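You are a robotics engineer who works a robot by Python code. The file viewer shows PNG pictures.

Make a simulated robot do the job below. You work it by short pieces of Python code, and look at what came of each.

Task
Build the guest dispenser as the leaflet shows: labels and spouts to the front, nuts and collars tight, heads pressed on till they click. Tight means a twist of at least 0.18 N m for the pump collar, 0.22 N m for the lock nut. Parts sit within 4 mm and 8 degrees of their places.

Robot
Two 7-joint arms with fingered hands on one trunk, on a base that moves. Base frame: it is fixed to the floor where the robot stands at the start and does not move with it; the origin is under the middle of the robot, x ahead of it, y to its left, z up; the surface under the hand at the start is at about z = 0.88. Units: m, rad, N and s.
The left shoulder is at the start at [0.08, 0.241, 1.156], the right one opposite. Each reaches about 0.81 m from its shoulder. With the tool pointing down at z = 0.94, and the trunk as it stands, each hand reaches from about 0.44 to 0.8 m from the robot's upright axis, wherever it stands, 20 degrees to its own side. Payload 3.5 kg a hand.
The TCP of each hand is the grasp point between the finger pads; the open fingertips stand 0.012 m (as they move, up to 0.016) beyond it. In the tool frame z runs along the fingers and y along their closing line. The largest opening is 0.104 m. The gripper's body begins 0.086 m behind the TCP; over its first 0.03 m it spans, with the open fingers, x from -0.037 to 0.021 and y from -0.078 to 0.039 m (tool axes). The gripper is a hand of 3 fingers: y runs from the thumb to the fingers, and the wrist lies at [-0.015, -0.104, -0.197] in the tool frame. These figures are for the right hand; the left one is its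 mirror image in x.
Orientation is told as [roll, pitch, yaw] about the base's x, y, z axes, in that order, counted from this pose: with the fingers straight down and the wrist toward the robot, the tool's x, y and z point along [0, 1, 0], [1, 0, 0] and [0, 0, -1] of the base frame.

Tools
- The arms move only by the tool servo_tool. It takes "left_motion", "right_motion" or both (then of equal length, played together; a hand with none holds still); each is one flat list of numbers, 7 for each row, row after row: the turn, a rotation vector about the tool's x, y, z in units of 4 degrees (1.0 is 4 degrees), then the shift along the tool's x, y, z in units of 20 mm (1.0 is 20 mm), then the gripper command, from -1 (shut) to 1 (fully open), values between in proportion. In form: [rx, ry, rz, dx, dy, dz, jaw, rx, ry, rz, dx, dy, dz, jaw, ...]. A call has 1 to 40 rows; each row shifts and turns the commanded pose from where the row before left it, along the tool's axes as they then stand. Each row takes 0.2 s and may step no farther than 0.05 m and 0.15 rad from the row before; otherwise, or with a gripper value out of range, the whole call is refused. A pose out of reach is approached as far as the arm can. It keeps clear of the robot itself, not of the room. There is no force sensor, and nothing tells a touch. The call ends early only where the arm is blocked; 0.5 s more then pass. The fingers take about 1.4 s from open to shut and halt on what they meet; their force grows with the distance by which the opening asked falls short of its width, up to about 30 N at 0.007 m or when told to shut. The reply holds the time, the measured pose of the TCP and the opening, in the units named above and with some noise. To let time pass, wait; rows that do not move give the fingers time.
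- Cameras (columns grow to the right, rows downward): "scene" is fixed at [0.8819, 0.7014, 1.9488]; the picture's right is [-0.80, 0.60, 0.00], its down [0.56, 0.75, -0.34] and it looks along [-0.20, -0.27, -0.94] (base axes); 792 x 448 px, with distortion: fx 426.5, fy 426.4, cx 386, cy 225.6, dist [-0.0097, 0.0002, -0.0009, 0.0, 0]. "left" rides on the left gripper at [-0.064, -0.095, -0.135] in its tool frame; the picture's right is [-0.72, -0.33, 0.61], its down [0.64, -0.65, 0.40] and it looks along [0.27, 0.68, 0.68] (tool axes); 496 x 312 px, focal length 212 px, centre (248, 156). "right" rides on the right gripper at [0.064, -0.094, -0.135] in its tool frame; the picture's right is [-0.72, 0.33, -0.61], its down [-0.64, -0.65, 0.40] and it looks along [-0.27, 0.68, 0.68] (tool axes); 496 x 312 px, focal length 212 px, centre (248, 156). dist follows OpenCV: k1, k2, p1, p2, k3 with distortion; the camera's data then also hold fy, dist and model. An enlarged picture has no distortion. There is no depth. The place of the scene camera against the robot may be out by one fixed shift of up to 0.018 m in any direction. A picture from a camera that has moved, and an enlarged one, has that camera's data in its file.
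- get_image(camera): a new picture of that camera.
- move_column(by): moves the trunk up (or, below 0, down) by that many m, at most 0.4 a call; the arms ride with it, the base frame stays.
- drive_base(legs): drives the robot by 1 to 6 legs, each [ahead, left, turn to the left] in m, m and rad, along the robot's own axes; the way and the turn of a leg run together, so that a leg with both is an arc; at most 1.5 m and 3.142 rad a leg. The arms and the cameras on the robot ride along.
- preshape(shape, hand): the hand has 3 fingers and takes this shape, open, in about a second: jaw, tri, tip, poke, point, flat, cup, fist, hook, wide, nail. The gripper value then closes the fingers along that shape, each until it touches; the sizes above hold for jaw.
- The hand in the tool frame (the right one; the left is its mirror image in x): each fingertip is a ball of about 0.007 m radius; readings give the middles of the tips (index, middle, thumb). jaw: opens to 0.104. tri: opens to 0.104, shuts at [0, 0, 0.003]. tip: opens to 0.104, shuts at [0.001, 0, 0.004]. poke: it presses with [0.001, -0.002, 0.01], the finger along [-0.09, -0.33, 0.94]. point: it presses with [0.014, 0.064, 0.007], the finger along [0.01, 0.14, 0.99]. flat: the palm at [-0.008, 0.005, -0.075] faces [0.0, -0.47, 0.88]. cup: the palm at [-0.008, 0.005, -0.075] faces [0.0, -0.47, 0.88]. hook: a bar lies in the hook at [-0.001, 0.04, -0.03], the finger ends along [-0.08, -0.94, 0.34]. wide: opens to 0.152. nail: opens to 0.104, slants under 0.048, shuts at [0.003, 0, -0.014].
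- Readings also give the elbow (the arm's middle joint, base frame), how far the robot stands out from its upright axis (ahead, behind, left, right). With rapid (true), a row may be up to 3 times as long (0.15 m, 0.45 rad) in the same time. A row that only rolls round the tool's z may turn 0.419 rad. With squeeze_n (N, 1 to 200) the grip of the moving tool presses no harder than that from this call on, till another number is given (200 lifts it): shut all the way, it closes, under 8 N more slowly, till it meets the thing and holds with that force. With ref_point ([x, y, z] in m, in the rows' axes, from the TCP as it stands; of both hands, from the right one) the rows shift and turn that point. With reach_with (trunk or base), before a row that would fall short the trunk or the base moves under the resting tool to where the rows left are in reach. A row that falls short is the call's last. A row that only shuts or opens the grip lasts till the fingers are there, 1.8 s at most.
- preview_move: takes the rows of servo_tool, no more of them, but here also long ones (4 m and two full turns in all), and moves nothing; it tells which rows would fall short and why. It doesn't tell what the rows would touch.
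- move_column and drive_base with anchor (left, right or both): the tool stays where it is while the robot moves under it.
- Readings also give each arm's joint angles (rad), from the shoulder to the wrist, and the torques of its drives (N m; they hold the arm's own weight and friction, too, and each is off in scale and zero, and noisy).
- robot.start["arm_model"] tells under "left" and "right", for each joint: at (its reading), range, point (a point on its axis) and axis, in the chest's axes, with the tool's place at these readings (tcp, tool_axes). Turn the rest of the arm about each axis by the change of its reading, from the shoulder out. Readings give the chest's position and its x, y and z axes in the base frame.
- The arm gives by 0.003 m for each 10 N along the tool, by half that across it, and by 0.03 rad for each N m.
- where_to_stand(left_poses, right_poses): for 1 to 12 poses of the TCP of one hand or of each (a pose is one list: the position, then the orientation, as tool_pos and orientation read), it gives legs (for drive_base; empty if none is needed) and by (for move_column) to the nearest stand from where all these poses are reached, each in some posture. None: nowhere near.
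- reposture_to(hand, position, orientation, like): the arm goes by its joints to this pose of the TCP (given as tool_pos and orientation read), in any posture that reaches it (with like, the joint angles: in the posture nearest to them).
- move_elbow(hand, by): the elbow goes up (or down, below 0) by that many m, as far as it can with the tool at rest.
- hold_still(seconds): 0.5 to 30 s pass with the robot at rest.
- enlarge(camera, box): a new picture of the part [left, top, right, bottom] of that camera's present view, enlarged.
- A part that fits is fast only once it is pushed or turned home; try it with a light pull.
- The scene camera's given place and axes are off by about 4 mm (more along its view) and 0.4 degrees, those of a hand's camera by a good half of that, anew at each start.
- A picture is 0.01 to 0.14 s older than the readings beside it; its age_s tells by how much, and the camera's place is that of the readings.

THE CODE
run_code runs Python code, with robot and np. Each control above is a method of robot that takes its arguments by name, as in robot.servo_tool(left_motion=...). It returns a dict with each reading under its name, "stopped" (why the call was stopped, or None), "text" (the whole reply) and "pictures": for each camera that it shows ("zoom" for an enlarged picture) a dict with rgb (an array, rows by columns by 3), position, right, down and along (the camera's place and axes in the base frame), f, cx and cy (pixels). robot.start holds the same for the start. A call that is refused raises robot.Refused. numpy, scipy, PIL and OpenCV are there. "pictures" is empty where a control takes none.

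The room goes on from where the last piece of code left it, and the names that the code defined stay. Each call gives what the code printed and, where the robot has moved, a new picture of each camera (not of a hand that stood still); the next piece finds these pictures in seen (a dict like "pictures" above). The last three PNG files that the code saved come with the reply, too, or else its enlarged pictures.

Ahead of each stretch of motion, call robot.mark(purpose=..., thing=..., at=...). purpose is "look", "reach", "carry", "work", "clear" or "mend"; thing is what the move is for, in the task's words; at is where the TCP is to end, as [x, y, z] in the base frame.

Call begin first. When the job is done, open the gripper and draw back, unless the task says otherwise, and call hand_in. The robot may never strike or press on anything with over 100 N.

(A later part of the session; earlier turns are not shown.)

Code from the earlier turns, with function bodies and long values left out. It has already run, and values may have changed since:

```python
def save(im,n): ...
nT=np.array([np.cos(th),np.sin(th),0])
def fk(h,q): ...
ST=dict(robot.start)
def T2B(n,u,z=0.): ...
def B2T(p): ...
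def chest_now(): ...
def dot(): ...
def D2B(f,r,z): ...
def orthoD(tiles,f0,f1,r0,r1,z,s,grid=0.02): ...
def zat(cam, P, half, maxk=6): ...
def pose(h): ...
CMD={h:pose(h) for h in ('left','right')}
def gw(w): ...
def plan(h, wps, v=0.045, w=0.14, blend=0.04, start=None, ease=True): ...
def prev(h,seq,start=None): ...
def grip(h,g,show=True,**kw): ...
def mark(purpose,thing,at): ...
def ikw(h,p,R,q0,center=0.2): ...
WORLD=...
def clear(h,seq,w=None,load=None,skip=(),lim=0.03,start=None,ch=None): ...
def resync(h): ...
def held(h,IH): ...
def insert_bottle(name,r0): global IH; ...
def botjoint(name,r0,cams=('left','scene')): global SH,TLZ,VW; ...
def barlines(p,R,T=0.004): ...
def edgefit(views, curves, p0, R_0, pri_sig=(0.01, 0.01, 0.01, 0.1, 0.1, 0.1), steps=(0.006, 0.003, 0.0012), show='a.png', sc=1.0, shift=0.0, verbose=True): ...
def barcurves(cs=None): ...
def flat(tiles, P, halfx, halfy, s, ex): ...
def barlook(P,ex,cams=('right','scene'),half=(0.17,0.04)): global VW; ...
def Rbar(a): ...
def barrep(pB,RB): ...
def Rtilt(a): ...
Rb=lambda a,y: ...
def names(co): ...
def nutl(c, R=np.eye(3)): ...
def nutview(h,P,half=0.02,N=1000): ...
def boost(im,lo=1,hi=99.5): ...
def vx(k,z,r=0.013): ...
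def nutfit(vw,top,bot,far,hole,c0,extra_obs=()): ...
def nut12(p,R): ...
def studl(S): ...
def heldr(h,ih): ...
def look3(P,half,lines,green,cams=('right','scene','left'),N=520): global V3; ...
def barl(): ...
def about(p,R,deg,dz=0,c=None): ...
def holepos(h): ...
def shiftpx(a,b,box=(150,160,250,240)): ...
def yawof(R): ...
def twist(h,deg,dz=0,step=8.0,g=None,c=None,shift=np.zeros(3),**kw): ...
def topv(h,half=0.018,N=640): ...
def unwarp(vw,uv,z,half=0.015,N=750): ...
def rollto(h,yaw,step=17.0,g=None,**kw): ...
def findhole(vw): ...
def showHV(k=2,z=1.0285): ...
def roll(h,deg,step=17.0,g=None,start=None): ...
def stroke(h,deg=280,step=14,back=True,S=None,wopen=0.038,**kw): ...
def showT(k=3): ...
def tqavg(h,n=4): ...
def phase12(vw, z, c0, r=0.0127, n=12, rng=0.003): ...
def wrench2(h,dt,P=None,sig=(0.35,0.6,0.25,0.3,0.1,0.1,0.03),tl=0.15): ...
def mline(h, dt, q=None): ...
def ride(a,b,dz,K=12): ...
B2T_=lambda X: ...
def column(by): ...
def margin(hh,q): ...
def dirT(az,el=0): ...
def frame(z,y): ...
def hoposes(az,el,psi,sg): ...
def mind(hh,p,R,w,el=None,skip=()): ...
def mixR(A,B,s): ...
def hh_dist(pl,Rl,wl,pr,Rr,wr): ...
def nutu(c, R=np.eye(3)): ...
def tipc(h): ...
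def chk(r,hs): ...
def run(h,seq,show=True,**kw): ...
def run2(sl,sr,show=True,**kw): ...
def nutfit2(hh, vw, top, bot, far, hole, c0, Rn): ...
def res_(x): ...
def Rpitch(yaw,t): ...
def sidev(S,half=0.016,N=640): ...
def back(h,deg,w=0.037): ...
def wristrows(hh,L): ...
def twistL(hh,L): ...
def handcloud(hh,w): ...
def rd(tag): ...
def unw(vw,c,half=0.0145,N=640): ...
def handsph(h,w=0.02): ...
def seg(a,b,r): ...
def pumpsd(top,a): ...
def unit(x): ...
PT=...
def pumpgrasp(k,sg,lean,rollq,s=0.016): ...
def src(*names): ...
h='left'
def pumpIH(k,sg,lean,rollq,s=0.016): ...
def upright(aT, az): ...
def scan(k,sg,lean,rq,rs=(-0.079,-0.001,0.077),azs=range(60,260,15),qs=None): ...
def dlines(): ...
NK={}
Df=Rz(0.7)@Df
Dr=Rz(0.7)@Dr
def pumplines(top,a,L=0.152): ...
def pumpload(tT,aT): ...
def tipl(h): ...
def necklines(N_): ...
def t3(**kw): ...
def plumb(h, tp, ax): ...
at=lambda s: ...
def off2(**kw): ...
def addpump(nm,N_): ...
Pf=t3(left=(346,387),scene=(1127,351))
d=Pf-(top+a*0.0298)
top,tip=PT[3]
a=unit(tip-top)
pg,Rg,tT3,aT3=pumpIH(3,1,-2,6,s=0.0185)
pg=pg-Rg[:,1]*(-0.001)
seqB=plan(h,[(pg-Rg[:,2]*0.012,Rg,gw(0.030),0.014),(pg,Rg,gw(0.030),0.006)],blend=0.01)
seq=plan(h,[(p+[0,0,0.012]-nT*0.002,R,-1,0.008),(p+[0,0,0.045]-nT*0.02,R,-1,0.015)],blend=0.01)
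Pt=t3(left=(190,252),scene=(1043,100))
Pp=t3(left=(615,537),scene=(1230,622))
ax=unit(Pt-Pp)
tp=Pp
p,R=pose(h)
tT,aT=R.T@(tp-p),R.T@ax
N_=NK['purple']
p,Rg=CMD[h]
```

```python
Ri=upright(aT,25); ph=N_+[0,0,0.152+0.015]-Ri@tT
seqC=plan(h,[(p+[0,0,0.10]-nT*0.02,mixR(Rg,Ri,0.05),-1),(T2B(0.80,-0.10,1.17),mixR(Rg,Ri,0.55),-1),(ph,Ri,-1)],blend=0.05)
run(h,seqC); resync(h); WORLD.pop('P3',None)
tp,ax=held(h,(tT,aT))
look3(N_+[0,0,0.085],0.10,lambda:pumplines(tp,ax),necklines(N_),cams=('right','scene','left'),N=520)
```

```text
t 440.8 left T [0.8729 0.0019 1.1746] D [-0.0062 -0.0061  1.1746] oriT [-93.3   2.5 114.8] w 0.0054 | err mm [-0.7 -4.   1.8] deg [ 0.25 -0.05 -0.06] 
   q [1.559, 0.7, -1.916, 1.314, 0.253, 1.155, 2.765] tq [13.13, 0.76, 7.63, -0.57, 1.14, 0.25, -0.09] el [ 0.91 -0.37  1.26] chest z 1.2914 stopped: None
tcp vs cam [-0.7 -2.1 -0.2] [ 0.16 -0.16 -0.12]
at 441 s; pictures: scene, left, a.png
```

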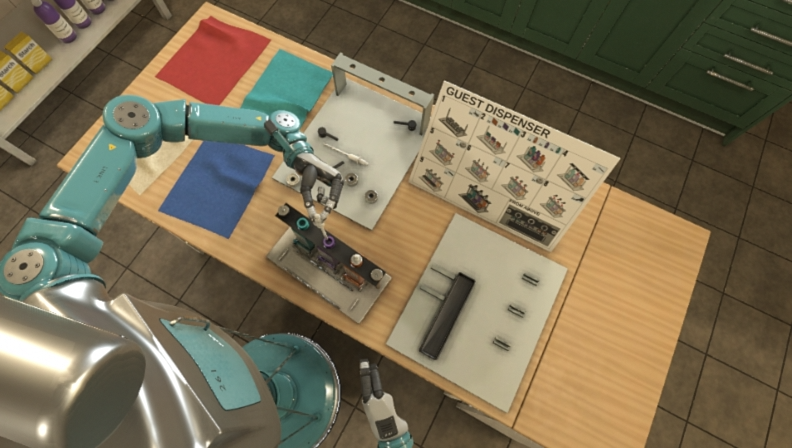

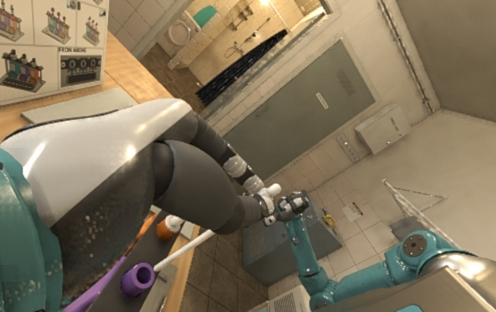

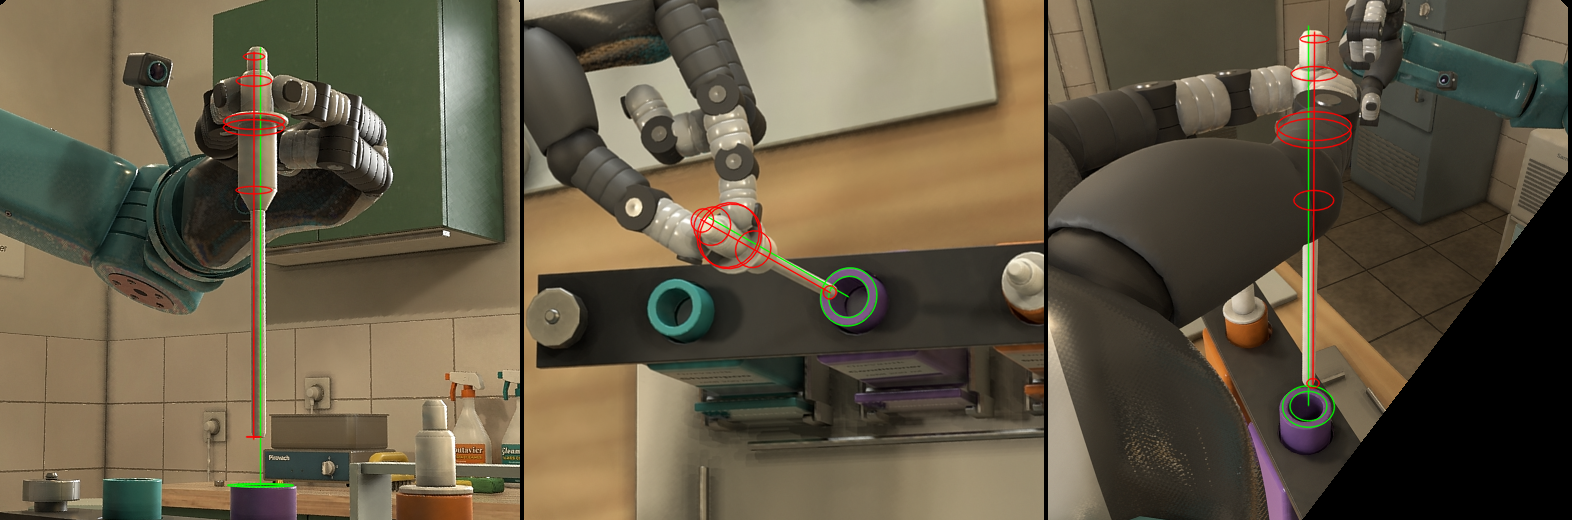

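```python
Pt=t3(right=(258,437),scene=(832,289),left=(1308,384)); Pp=t3(right=(257,47),left=(1310,32)); Pn=t3(right=(263,486),scene=(849,297),left=(1306,404))
ax=unit(Pt-Pp); print(np.degrees(np.arcsin([ax@Df,ax@Dr])),np.linalg.norm(Pt-Pp)); tp=Pp
Ri,tT,aT=plumb(h,tp,ax); Nn=(N_+Pn)/2; Nn[2]=1.0245
at=lambda s:Nn+[0,0,s]-Ri@tT
seq=plan(h,[(at(0.160),Ri,-1,0.007),(at(0.145),Ri,-1,0.012),(at(0.068),Ri,-1,0.02)],blend=0.002,w=0.035)
print(len(seq)); run(h,seq)
tp,ax=held(h,(tT,aT)); V3P=N_+[0,0,0.02]
look3(V3P,0.035,lambda:pumplines(tp,ax),necklines(N_),cams=('right','scene','left'),N=520)
```

```text
[-0.0016 -0.0028  1.0419] [0.28, 0.35, 0.37]
[-4.0000e-04 -1.8000e-03  1.1935e+00] [0.91, 0.91]
[-1.3000e-03 -2.0000e-04  1.0243e+00] [0.4, 0.74, 0.41]
[-0.47727778 -0.39851591] 0.15166442502772395
8
t 442.9 left T [0.8727 0.0052 1.0734] D [-0.0068 -0.0028  1.0734] oriT [-93.8   2.5 114.8] w 0.0056 | err mm [-0.5  1.1 -0.2] deg [-0.12  0.14  0.11] 
   q [1.33, 0.562, -1.904, 1.037, 0.237, 1.283, 2.618] tq [13.63, 2.15, 6.18, -0.03, 1.03, 0.26, -0.05] el [ 0.92 -0.33  1.2 ] chest z 1.2914 stopped: None
at 443 s; pictures: scene, left, a.png
```

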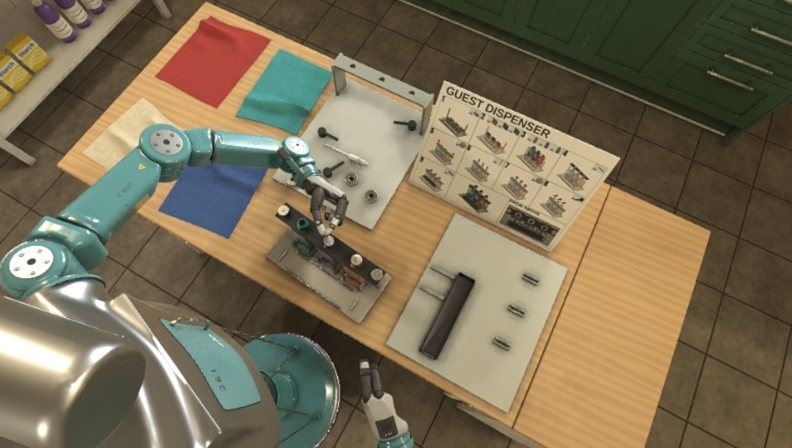

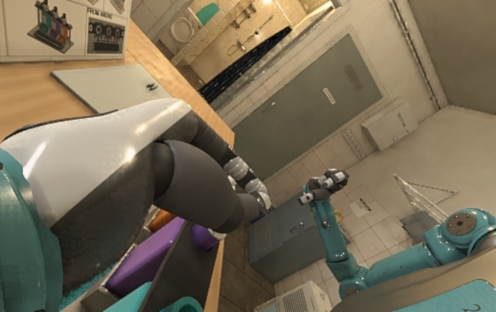

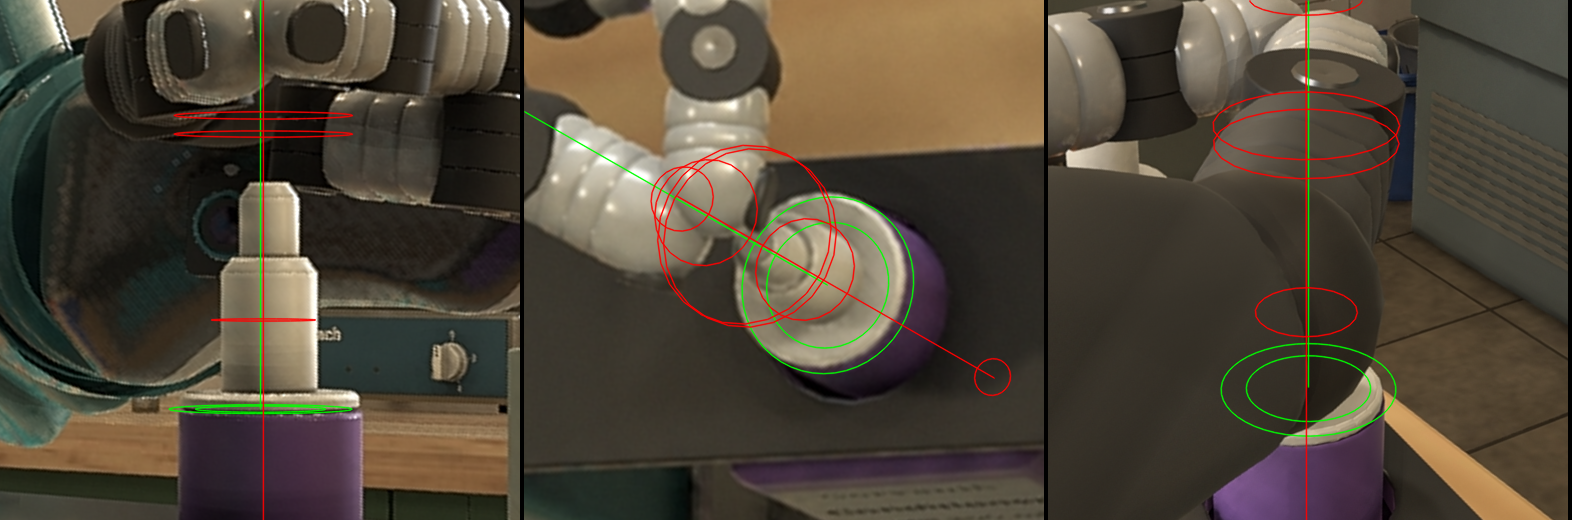

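```python
addpump('purple',NK['purple'])
top,tip=PT[1]; a=unit(tip-top)
look3(top+a*0.03,0.04,lambda:pumplines(top,a),[],cams=('scene',),N=600)
for lean,rq in ((10,10),(15,10),(20,12)):
    pg,Rg,tT3,aT3=pumpIH(1,1,lean,rq,s=0.0185); print(lean,rq)
    clear(h,[(pg,Rg,0)],w=0.026,start=(pg-Rg[:,2]*0.06,Rg),skip=('P1',))
    for az in (15,20,25,30):
        Ri3=upright(aT3,az); pe=NK['teal']+[0,0,0.031]-Ri3@tT3; print('  az',az,end=' '); clear(h,[(pe,Ri3,0)],w=0.03,start=(pe+[0,0,0.01],Ri3),skip=('P1','teal'))
```

```text
10 10
clear: {'table': (1, 1, 'z0.00'), 'C2': (5, 1, 'z-0.01'), 'H1': (30, 1, 'z-0.01')} wrist dist 0.55..0.55 rows 1
  az 15 clear: {'postL': (5, 1, 'z-0.02'), 'bar': (18, 1, 'z0.00'), 'nutL': (4, 1, 'z-0.02')} wrist dist 0.55..0.55 rows 1
  az 20 clear: {'postL': (2, 1, 'z-0.02'), 'bar': (18, 1, 'z0.00'), 'nutL': (3, 1, 'z-0.02')} wrist dist 0.54..0.54 rows 1
  az 25 clear: {'postL': (0, 1, 'z-0.02'), 'bar': (18, 1, 'z0.00'), 'nutL': (2, 1, 'z-0.02')} wrist dist 0.53..0.53 rows 1
  az 30 clear: {'postL': (-3, 1, 'z-0.03'), 'bar': (18, 1, 'z0.00'), 'nutL': (1, 1, 'z-0.02')} wrist dist 0.51..0.51 rows 1
15 10
clear: {'table': (1, 1, 'z0.00'), 'C2': (5, 1, 'z-0.01')} wrist dist 0.56..0.56 rows 1
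  az 15 clear: {'postL': (6, 1, 'z-0.02'), 'bar': (18, 1, 'z0.00'), 'nutL': (6, 1, 'z-0.01')} wrist dist 0.54..0.54 rows 1
  az 20 clear: {'postL': (3, 1, 'z-0.02'), 'bar': (18, 1, 'z0.00'), 'nutL': (5, 1, 'z-0.02')} wrist dist 0.53..0.53 rows 1
  az 25 clear: {'postL': (1, 1, 'z-0.02'), 'bar': (18, 1, 'z0.00'), 'nutL': (4, 1, 'z-0.02')} wrist dist 0.52..0.52 rows 1
  az 30 clear: {'postL': (0, 1, 'z-0.03'), 'bar': (18, 1, 'z0.00'), 'nutL': (4, 1, 'z-0.02')} wrist dist 0.50..0.50 rows 1
20 12
clear: {'table': (1, 1, 'z0.00'), 'C2': (4, 1, 'z-0.01')} wrist dist 0.56..0.56 rows 1
  az 15 clear: {'postL': (7, 1, 'z-0.02'), 'bar': (18, 1, 'z0.00'), 'nutL': (7, 1, 'z-0.01')} wrist dist 0.53..0.53 rows 1
  az 20 clear: {'postL': (4, 1, 'z-0.02'), 'bar': (18, 1, 'z0.00'), 'nutL': (6, 1, 'z-0.01')} wrist dist 0.52..0.52 rows 1
  az 25 clear: {'postL': (3, 1, 'z-0.02'), 'bar': (18, 1, 'z0.00'), 'nutL': (6, 1, 'z-0.02')} wrist dist 0.51..0.51 rows 1
  az 30 clear: {'postL': (2, 1, 'z-0.02'), 'bar': (18, 1, 'z0.00'), 'nutL': (6, 1, 'z-0.02')} wrist dist 0.49..0.49 rows 1
at 443 s; pictures: a.png
```

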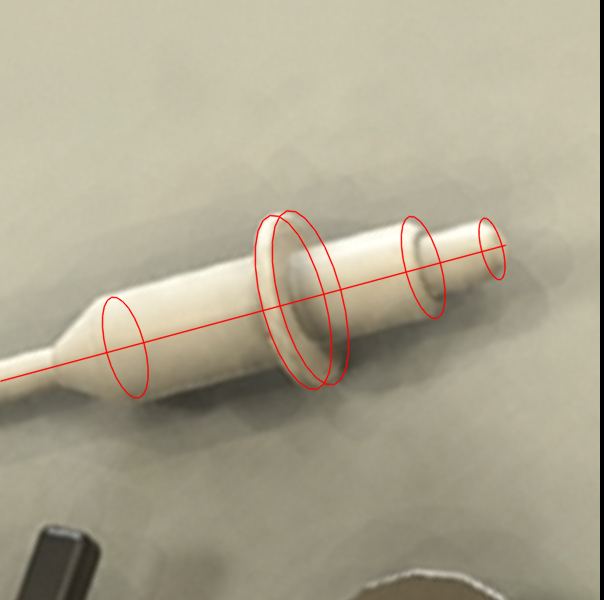

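```python
pg,Rg,tT3,aT3=pumpIH(1,1,12,9,s=0.0185); hov=pg-Rg[:,2]*0.03+[0,0,0.003]
p,R=CMD[h]
seqA=plan(h,[(p+[0,0,0.02]-Df*0.04,mixR(R,Rg,0.1),gw(0.01)),(T2B(0.70,-0.05,1.04),mixR(R,Rg,0.75),gw(0.03)),(pg-Rg[:,2]*0.07+[0,0,0.005],Rg,gw(0.028)),(hov,Rg,gw(0.028),0.025)],blend=0.04)
clear(h,seqA,lim=0.04); r=prev(h,seqA+[(pg,Rg,0)])
if 'every row is in reach' in r['text']:
    mark('reach','pump',pg); run(h,seqA); resync(h)
    look3(top+a*0.025,0.04,lambda:pumplines(top,a),tipl(h),cams=('left','scene'),N=760)
```

```text
clear: {'table': (34, 19, 'z0.00'), 'P1': (24, 19, 'z0.00'), 'C2': (23, 19, 'z0.00'), 'purple': (40, 1, 'z-0.04'), 'pump_purple': (13, 1, 'z0.00')} wrist dist 0.46..0.54 rows 19
20 rows: left hand would fall short: row 10, 11, 12, 13, 14, 15, 16, 17 (row 10: joint 3, 7 at its end (1 is at the shoulder); short by 0.013 m and 0.122 rad; another posture of the arm reaches the last pose; with reach_with the robot looks for a place from which the rows are in reach)
left fingertips at the last pose, as now bent (base frame): [[0.576, 0.193, 0.902], [0.591, 0.197, 0.961], [0.586, 0.195, 0.903]]
at 443 s; pictures: scene
```

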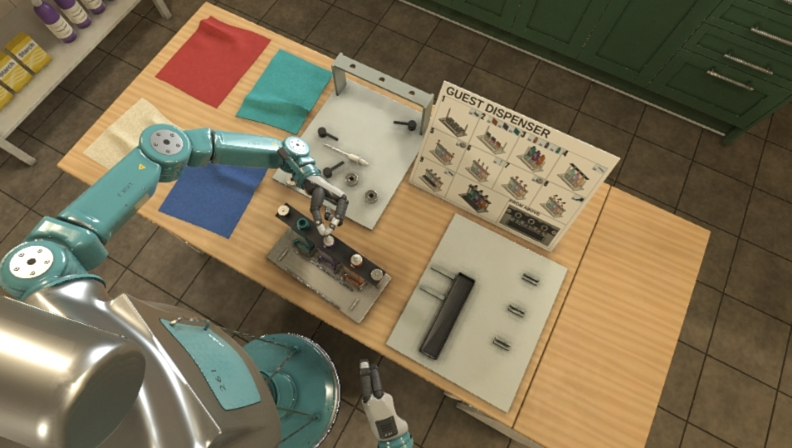

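```python
def fkw(h,q):
    ch=chest_now(); p,R,_,_=fk(h,q); return ch[0]+ch[1]@p,ch[1]@R
def jpath(h,qa,qb,n): return [fkw(h,qa+(qb-qa)*s) for s in np.linspace(0,1,n+1)[1:]]
qn=np.array(ST['left_joint angles'])
p1=p+[0,0,0.025]-Df*0.04; qa,e,_=ikw(h,p1,R,qn,center=0)
p2=pg-Rg[:,2]*0.08+[0,0,0.01]
for seed in ([1.11,0.34,-1.25,0.94,0.31,-0.96,1.22],[1.5,0.5,-1.9,1.0,0.6,-0.8,1.5]):
    qb,e,el=ikw(h,p2,Rg,np.array(seed),center=0); print(qa.round(2),qb.round(2),e,el)
    J=jpath(h,qa,qb,6); print([B2T(x[0]).round(2) for x in J])
    seqA=plan(h,[(p1,R,gw(0.01))]+[(x,y,gw(0.03)) for x,y in J[:-1]]+[(p2,Rg,gw(0.028)),(hov,Rg,gw(0.028),0.025)],blend=0.04)
    clear(h,seqA,lim=0.04); r=prev(h,seqA+[(pg,Rg,0)])
dot()
```

```text
[ 1.36  0.46 -1.89  0.78  0.25  1.43  2.71] [ 1.24  0.35 -1.25  1.12  0.38 -1.29  1.12] 8.53801895281946e-06 [ 0.91746281 -0.26978539  1.18520265]
[array([0.77, 0.07, 1.08]), array([0.7 , 0.11, 1.06]), array([0.64, 0.1 , 1.04]), array([0.6 , 0.07, 1.02]), array([0.59, 0.01, 1.  ]), array([ 0.62, -0.05,  0.99])]
clear: {'table': (34, 23, 'z0.00'), 'leaflet': (33, 16, 'z0.00'), 'P1': (24, 23, 'z0.00'), 'C2': (23, 23, 'z0.00'), 'pump_purple': (14, 1, 'z0.00')} wrist dist 0.52..0.56 rows 23
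24 rows: every row is in reach
left fingertips at the last pose, as now bent (base frame): [[0.576, 0.193, 0.902], [0.591, 0.197, 0.961], [0.586, 0.195, 0.902]]
[ 1.36  0.46 -1.89  0.78  0.25  1.43  2.71] [ 1.57  0.35 -1.89  1.12  0.78 -1.11  1.42] 1.5908847014617354e-05 [ 0.90054289 -0.26423381  1.26025931]
[array([0.77, 0.07, 1.08]), array([0.71, 0.1 , 1.06]), array([0.65, 0.1 , 1.04]), array([0.61, 0.07, 1.02]), array([0.6 , 0.01, 1.  ]), array([ 0.62, -0.05,  0.99])]
clear: {'table': (34, 22, 'z0.00'), 'leaflet': (39, 15, 'z0.00'), 'P1': (24, 22, 'z0.00'), 'C2': (23, 22, 'z0.00'), 'pump_purple': (14, 1, 'z0.00')} wrist dist 0.52..0.56 rows 22
23 rows: every row is in reach
left fingertips at the last pose, as now bent (base frame): [[0.576, 0.193, 0.902], [0.591, 0.197, 0.961], [0.586, 0.195, 0.903]]
at 443 s; pictures: scene, dot.png
```

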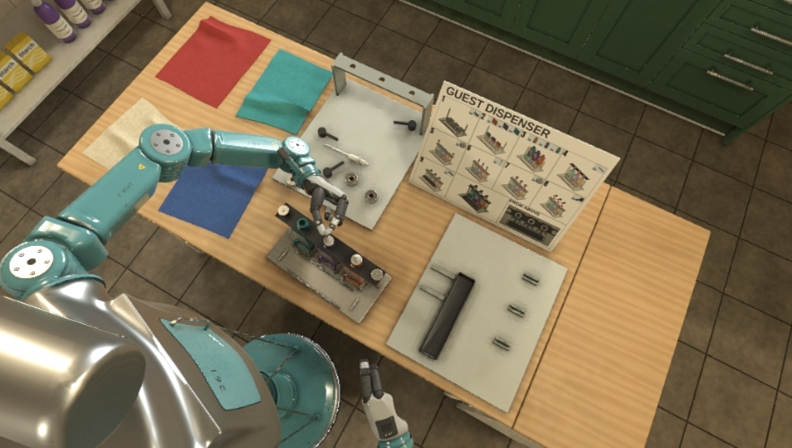

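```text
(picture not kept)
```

```python
for k_ in (0.5,0.25,0.0):
    W=[(x+k_*((p1+(p2-p1)*(i+1)/6)-x),y,gw(0.03)) for i,(x,y) in enumerate(J[:-1])]
    seqA=plan(h,[(p1,R,gw(0.01))]+W+[(p2,Rg,gw(0.028)),(hov,Rg,gw(0.028),0.025)],blend=0.04)
    clear(h,seqA,lim=0.06); r=prev(h,seqA+[(pg,Rg,0)])
    if 'every row is in reach' in r['text']: break
mark('reach','pump',pg); run(h,seqA); resync(h)
look3(top+a*0.025,0.04,lambda:pumplines(top,a),tipl(h),cams=('left','scene'),N=760)
```

```text
clear: {'table': (34, 22, 'z0.00'), 'postL': (53, 1, 'z-0.14'), 'bar': (45, 1, 'z-0.12'), 'nutL': (47, 1, 'z-0.14'), 'P1': (24, 22, 'z0.00'), 'C2': (23, 22, 'z0.00'), 'H1': (40, 22, 'z0.00'), 'teal': (41, 1, 'z-0.06'), 'purple': (40, 1, 'z-0.04'), 'pump_purple': (14, 1, 'z0.00')} wrist dist 0.48..0.56 rows 22
23 rows: every row is in reach
left fingertips at the last pose, as now bent (base frame): [[0.575, 0.193, 0.902], [0.591, 0.197, 0.961], [0.585, 0.195, 0.903]]
t 447.8 left T [ 0.6131 -0.0598  0.938 ] D [-0.2568 -0.0983  0.938 ] oriT [  8.4  -9.2 179.8] w 0.0276 | err mm [0.3 1.1 1.4] deg [-0.45  0.    0.16] 
   q [1.55, 0.25, -2.138, 0.955, 0.876, -0.92, 1.525] tq [15.0, -0.57, 5.06, -2.03, -0.79, 0.01, 0.11] el [ 0.9  -0.24  1.25] chest z 1.292 stopped: None
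tcp vs cam [-1.  -0.9  1.2] [ 0.12 -0.05 -0.1 ]
at 448 s; pictures: scene, left, a.png
```

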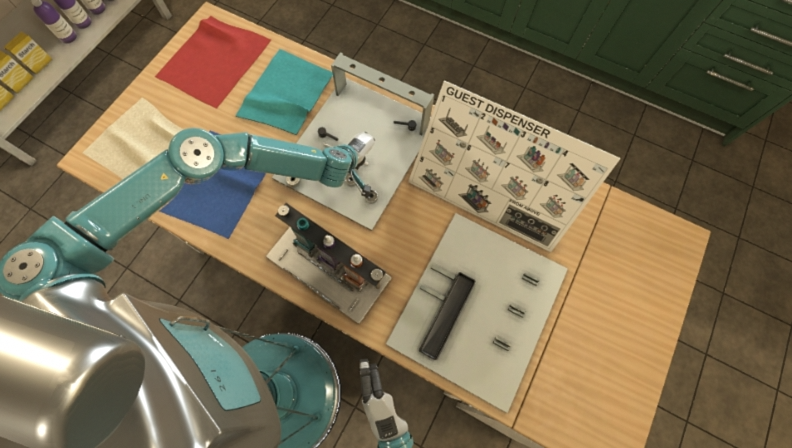

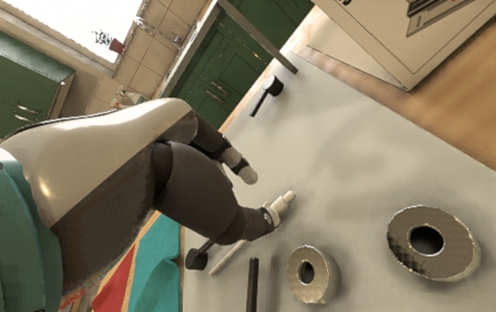

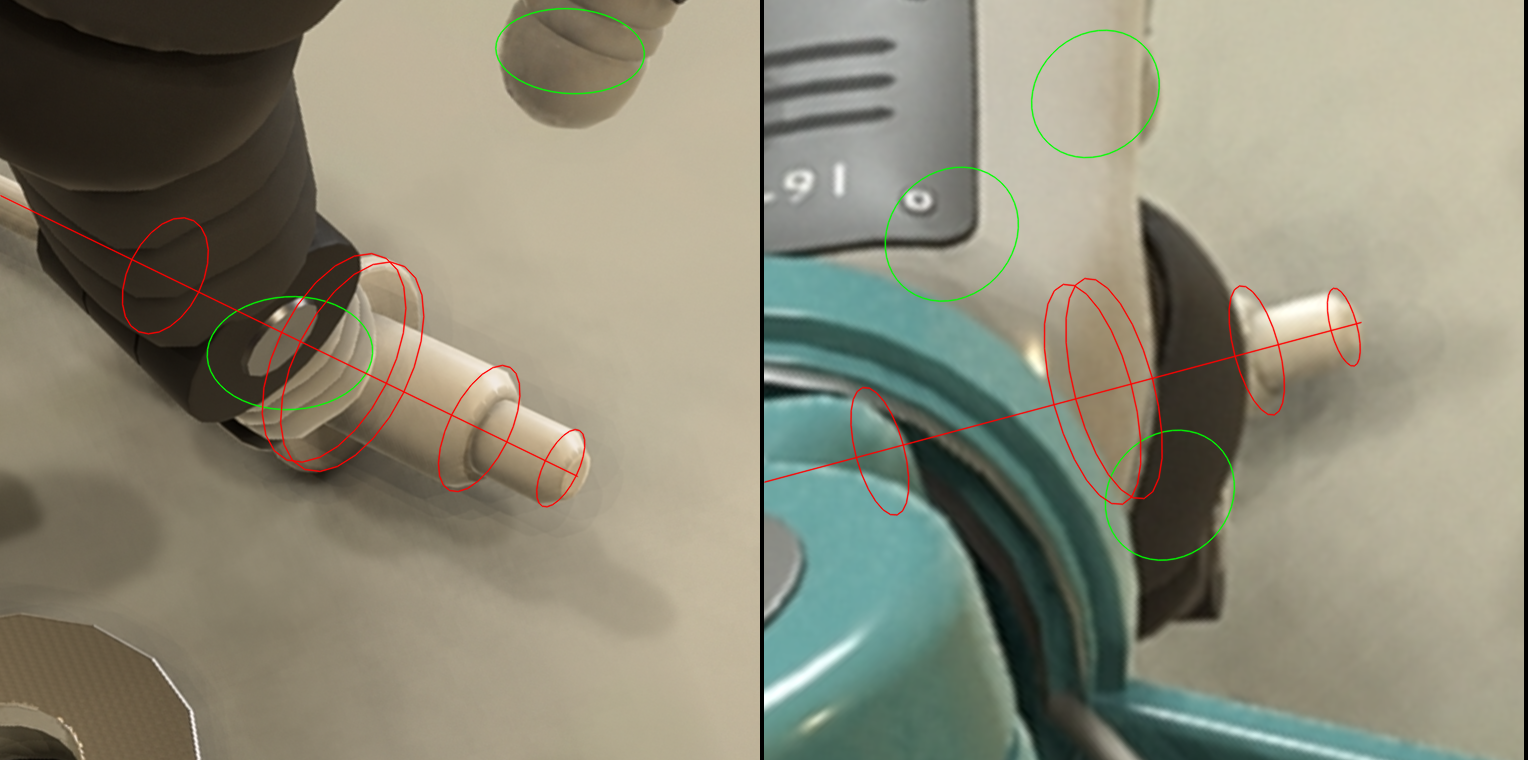

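```python
pg2=pg+Rg[:,2]*0.0015
seqB=plan(h,[(pg2-Rg[:,2]*0.010,Rg,gw(0.024),0.012),(pg2,Rg,gw(0.023),0.005)],blend=0.01)
clear(h,seqB,skip=('P1',)); run(h,seqB); print(ST['left_fingertips'])
look3(top+a*0.025,0.04,lambda:pumplines(top,a),tipl(h),cams=('left',),N=760)
```

```text
clear: {'table': (0, 5, 'z0.00'), 'C2': (6, 5, 'z-0.01'), 'H1': (30, 5, 'z-0.01')} wrist dist 0.55..0.56 rows 5
t 449.2 left T [ 0.6061 -0.066   0.903 ] D [-0.263  -0.1053  0.903 ] oriT [  7.4  -8.9 179.8] w 0.0227 | err mm [-1.8 -0.8  0.2] deg [0.49 0.11 0.01] 
   q [1.452, 0.213, -2.121, 0.799, 0.864, -0.827, 1.492] tq [14.02, 0.77, 3.68, -1.43, -0.34, -0.11, 0.07] el [ 0.91 -0.23  1.22] chest z 1.2921 stopped: None
[[0.0002, 0.0179, 0.0044], [0.0091, -0.0044, -0.0473], [-0.0009, -0.0183, 0.0014]]
at 449 s; pictures: scene, left, a.png
```

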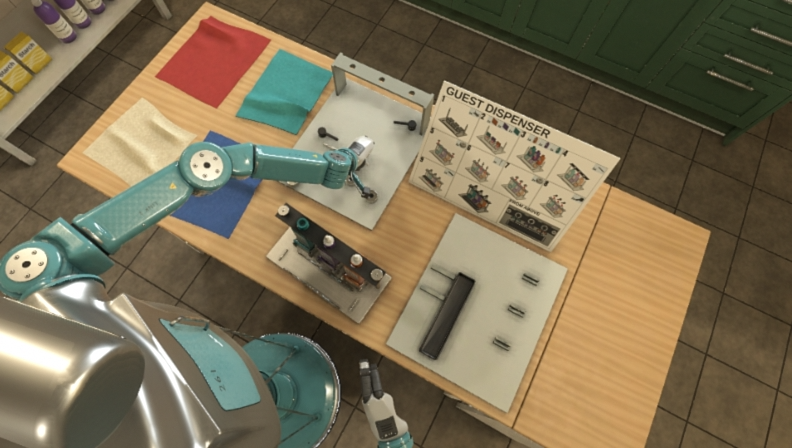

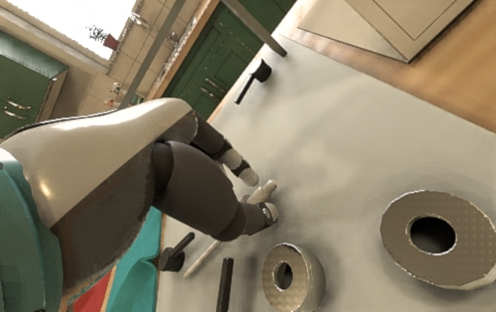

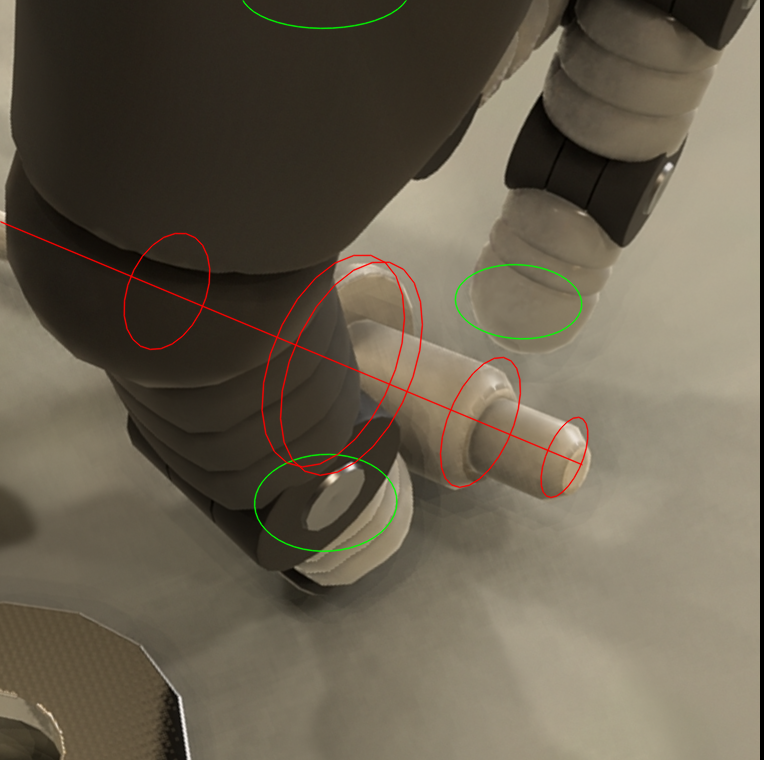

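```python
N_=NK['teal']; p,Rg=CMD[h]; qn=np.array(ST['left_joint angles'])
tT,aT=Rg.T@(top-pose(h)[0]),Rg.T@a
for az in (15,20):
    Ri=upright(aT,az); ph=N_+[0,0,0.152+0.015]-Ri@tT; pe=N_+[0,0,0.031]-Ri@tT
    seqC=plan(h,[(p+[0,0,0.06]+nT*0.005,Rg,-1),(T2B(0.72,-0.07,1.12),mixR(Rg,Ri,0.45),-1),(ph,Ri,-1)],blend=0.05)
    clear(h,seqC,w=0.014,load=pumpload(tT,aT),skip=('P1',),lim=0.05)
    clear(h,[(pe,Ri,0)],w=0.022,start=(ph,Ri),skip=('P1','teal'))
    prev(h,seqC+[((ph+pe)/2,Ri,-1),(pe,Ri,-1)])
    q=qn.copy()
    for x in seqC[::3]+[(pe,Ri,0)]:
        q,e,el=ikw(h,x[0],x[1],q,center=0.05); print('   ',q.round(2),round(e,4))
dot()
```

```text
clear: {'table': (2, 1, 'load'), 'postL': (40, 17, 'load'), 'bar': (21, 17, 'load'), 'nutL': (35, 17, 'load'), 'C2': (10, 1, 'z-0.01'), 'H1': (17, 1, 'load'), 'H2': (16, 1, 'load'), 'teal': (9, 17, 'load')} wrist dist 0.48..0.55 rows 18
clear: {'postL': (8, 1, 'z-0.02'), 'bar': (16, 1, 'z0.00'), 'nutL': (7, 1, 'z-0.02')} wrist dist 0.55..0.55 rows 1
20 rows: every row is in reach
left fingertips at the last pose, as now bent (base frame): [[0.809, 0.31, 1.034], [0.783, 0.26, 1.036], [0.83, 0.281, 1.035]]
    [ 1.35  0.28 -1.76  0.87  0.63 -0.97  1.37] 0.0
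    [ 1.41  0.55 -1.51  1.28  0.78 -1.1   1.14] 0.0
    [ 1.41  0.74 -1.28  1.42  1.26 -1.09  0.75] 0.0
    [ 1.34  0.79 -1.07  1.38  1.71 -1.21  0.42] 0.0
    [ 1.19  0.75 -0.87  1.28  2.02 -1.39  0.2 ] 0.0
    [ 1.04  0.65 -0.69  1.22  2.23 -1.59  0.1 ] 0.0
    [ 0.87  0.46 -0.65  0.87  2.13 -1.74 -0.27] 0.0
clear: {'table': (2, 1, 'load'), 'postL': (40, 16, 'load'), 'bar': (20, 16, 'load'), 'nutL': (35, 16, 'load'), 'C2': (10, 1, 'z-0.01'), 'H1': (17, 1, 'load'), 'H2': (16, 1, 'load'), 'teal': (9, 16, 'load')} wrist dist 0.47..0.55 rows 17
clear: {'postL': (6, 1, 'z-0.02'), 'bar': (16, 1, 'z0.00'), 'nutL': (5, 1, 'z-0.02')} wrist dist 0.54..0.54 rows 1
19 rows: every row is in reach
left fingertips at the last pose, as now bent (base frame): [[0.807, 0.309, 1.034], [0.786, 0.257, 1.036], [0.831, 0.282, 1.035]]
    [ 1.35  0.29 -1.76  0.87  0.63 -0.97  1.37] 0.0
    [ 1.42  0.57 -1.51  1.31  0.8  -1.09  1.14] 0.0
    [ 1.41  0.77 -1.27  1.45  1.3  -1.08  0.76] 0.0
    [ 1.31  0.83 -1.04  1.42  1.76 -1.18  0.43] 0.0
    [ 1.12  0.78 -0.82  1.35  2.08 -1.35  0.21] 0.0
    [ 0.94  0.67 -0.62  1.32  2.27 -1.53  0.14] 0.0
    [ 0.79  0.51 -0.59  1.    2.13 -1.64 -0.21] 0.0
at 449 s; pictures: scene, dot.png
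```

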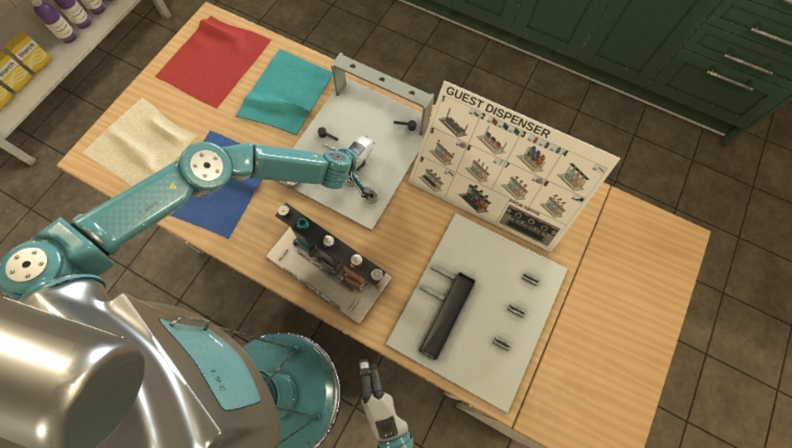

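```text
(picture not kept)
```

```python
grip(h,-1,squeeze_n=7); print(ST['left_fingertips'])
mark('carry','pump',NK['teal']+[0,0,0.02])
p,R=CMD[h]; run(h,plan(h,[(p+[0,0,0.025],R,-1,0.01)])); print(ST['left_fingertips'])
tp,ax=held(h,(tT,aT))
look3(tp+ax*0.07,0.095,lambda:pumplines(tp,ax),tipl(h),cams=('left','scene'),N=760)
```

```text
t 450.8 left T [ 0.607  -0.0665  0.9031] D [-0.2621 -0.1057  0.9031] oriT [  7.4  -8.8 179.8] w 0.0082 | err mm [-1.  -1.3  0.3] deg [0.54 0.01 0.01] 
   q [1.454, 0.215, -2.121, 0.805, 0.864, -0.829, 1.494] tq [13.68, 0.56, 3.49, -2.29, -0.71, -0.07, 0.06] el [ 0.91 -0.23  1.22] chest z 1.292 stopped: None
[[-0.0013, 0.0095, 0.0039], [0.0088, -0.0033, -0.0517], [-0.0006, -0.0138, 0.0026]]
t 451.8 left T [ 0.6052 -0.0667  0.9282] D [-0.2638 -0.1061  0.9282] oriT [  7.6  -9.  179.9] w 0.0045 | err mm [-2.7 -1.5  0.4] deg [0.29 0.15 0.15] 
   q [1.511, 0.258, -2.103, 0.901, 0.864, -0.881, 1.489] tq [15.45, 0.43, 5.08, -1.66, -0.58, -0.09, 0.02] el [ 0.91 -0.24  1.24] chest z 1.292 stopped: None
[[-0.0014, 0.0098, 0.0053], [0.0092, -0.0035, -0.0558], [-0.0002, -0.0143, 0.004]]
at 452 s; pictures: scene, left, a.png
```

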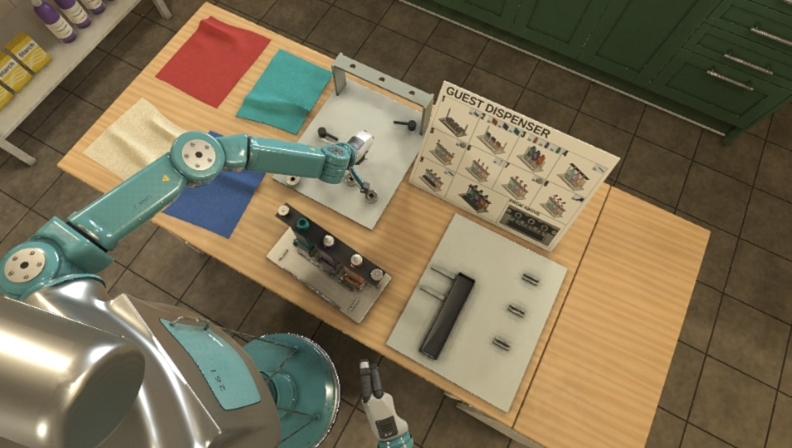

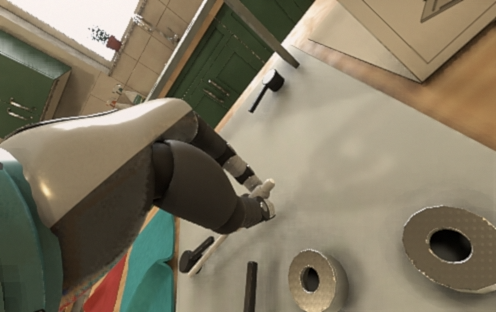

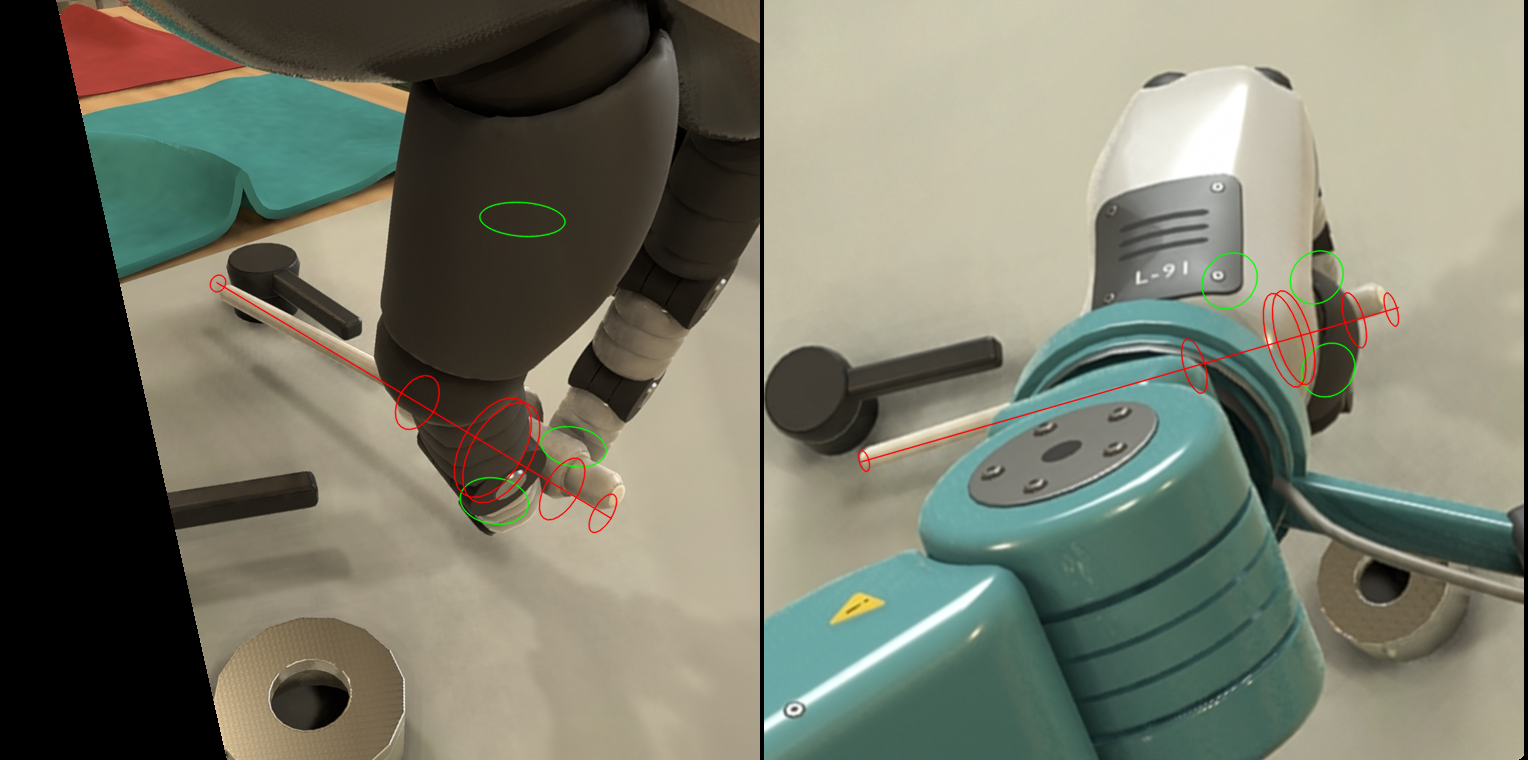

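```python
Pt=t3(left=(221,291),scene=(861,461)); Pp=t3(left=(617,494),scene=(1386,294)); print(np.linalg.norm(Pt-Pp))
ax=unit(Pt-Pp); tp=Pp; p,R=pose(h); tT,aT=R.T@(tp-p),R.T@ax; print(tT.round(4),aT.round(3),(tT+aT*0.0175).round(4))
p,Rg=CMD[h]; Ri=upright(aT,17); ph=N_+[0,0,0.152+0.015]-Ri@tT; pe=N_+[0,0,0.031]-Ri@tT
seqC=plan(h,[(p+[0,0,0.045]+nT*0.005,Rg,-1),(T2B(0.72,-0.07,1.125),mixR(Rg,Ri,0.45),-1),(ph,Ri,-1)],blend=0.05)
clear(h,seqC,w=0.014,load=pumpload(tT,aT),skip=('P1',),lim=0.05)
r=prev(h,seqC+[((ph+pe)/2,Ri,-1),(pe,Ri,-1)])
if 'every row is in reach' in r['text']:
    run(h,seqC); resync(h); WORLD.pop('P1',None); print(ST['left_fingertips'])
    tp,ax=held(h,(tT,aT))
    look3(N_+[0,0,0.085],0.10,lambda:pumplines(tp,ax),necklines(N_),cams=('right','scene','left'),N=520)
```

```text
[-0.2483 -0.2372  0.9119] [0.04, 0.04]
[-0.2641 -0.0859  0.9311] [0.12, 0.12]
0.15341321410491415
[-0.0195 -0.0016 -0.0059] [ 0.967 -0.006  0.257] [-0.0026 -0.0017 -0.0014]
clear: {'table': (23, 1, 'load'), 'postL': (40, 16, 'load'), 'bar': (21, 16, 'load'), 'nutL': (35, 16, 'load'), 'C2': (27, 1, 'z-0.01'), 'H1': (24, 1, 'load'), 'H2': (17, 1, 'load'), 'teal': (10, 16, 'load')} wrist dist 0.47..0.54 rows 17
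19 rows: every row is in reach
left fingertips at the last pose, as now bent (base frame): [[0.816, 0.306, 1.034], [0.779, 0.256, 1.04], [0.831, 0.287, 1.033]]
t 455.7 left T [ 0.869  -0.0723  1.172 ] D [-0.0013 -0.0801  1.172 ] oriT [-74.8  -0.8 106.9] w 0.0 | err mm [-0.5 -3.   0.8] deg [ 0.12  0.51 -0.02] 
   q [1.223, 0.798, -1.148, 1.288, 2.627, -1.429, -0.115] tq [12.01, 3.84, 7.26, 1.12, 1.38, -0.01, -0.05] el [ 0.93 -0.4   1.21] chest z 1.2915 stopped: None
tcp vs cam [-0.4 -0.8  1.5] [ 0.05 -0.13 -0.05]
[[-0.0019, 0.0054, 0.0033], [0.0092, -0.0037, -0.0519], [-0.0006, -0.007, 0.0024]]
at 456 s; pictures: scene, left, a.png
```

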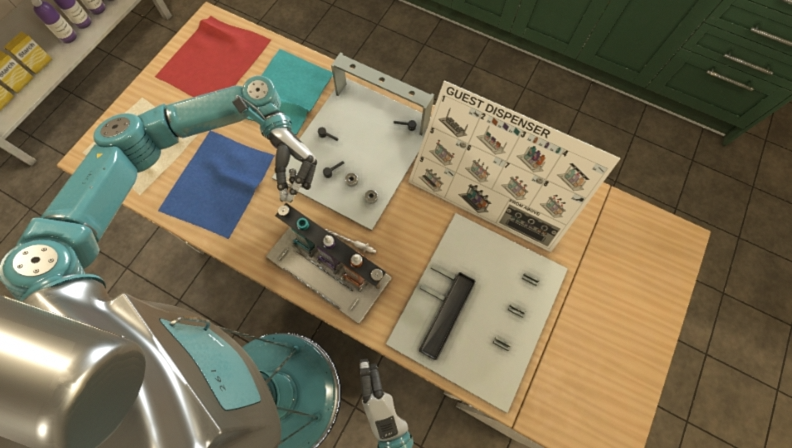

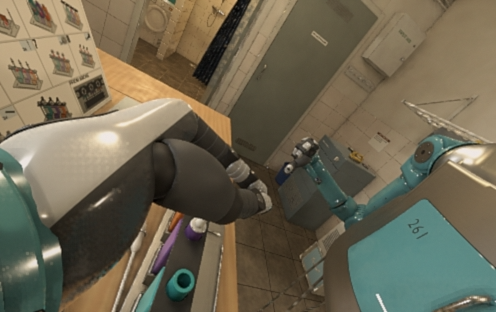

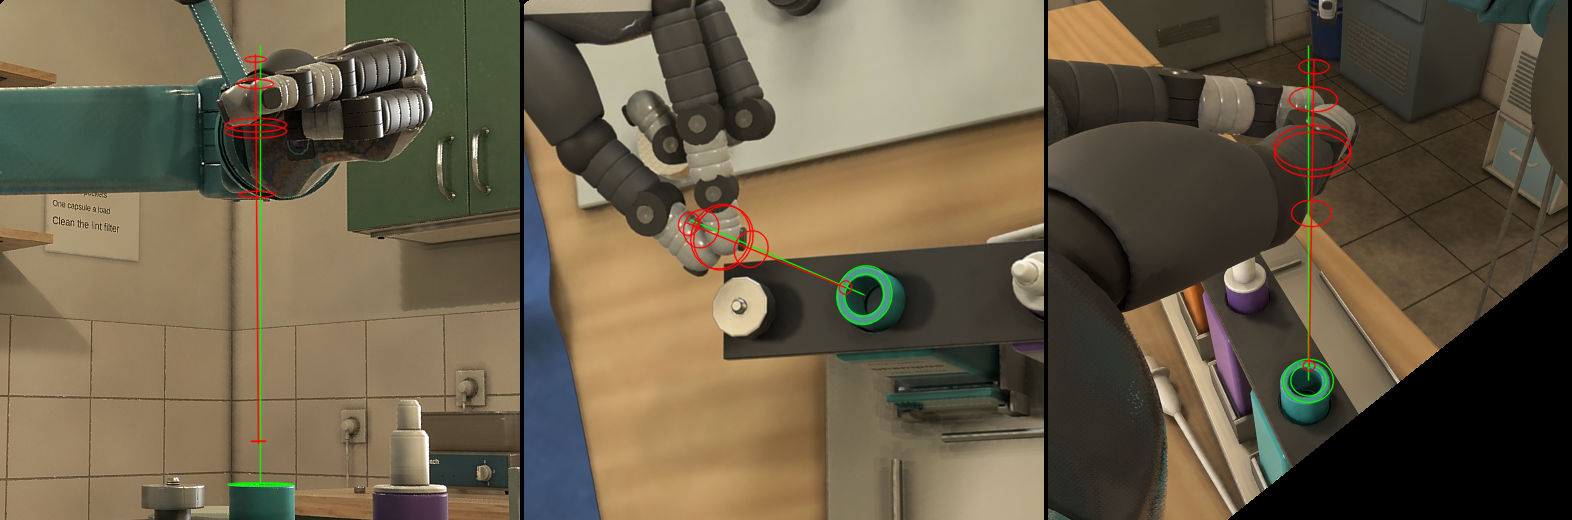

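```python
TLs=zat('scene',D2B(-0.06,0,0.92),0.14)
im=orthoD(TLs,-0.30,0.06,-0.24,0.18,0.896,0.0004,0.02); save(np.ascontiguousarray(im),'b.png')
look3(D2B(-0.07,0.0,0.895),0.09,lambda:[],[],cams=('left','scene'),N=760)
```

```text
at 456 s; pictures: b.png, a.png
```

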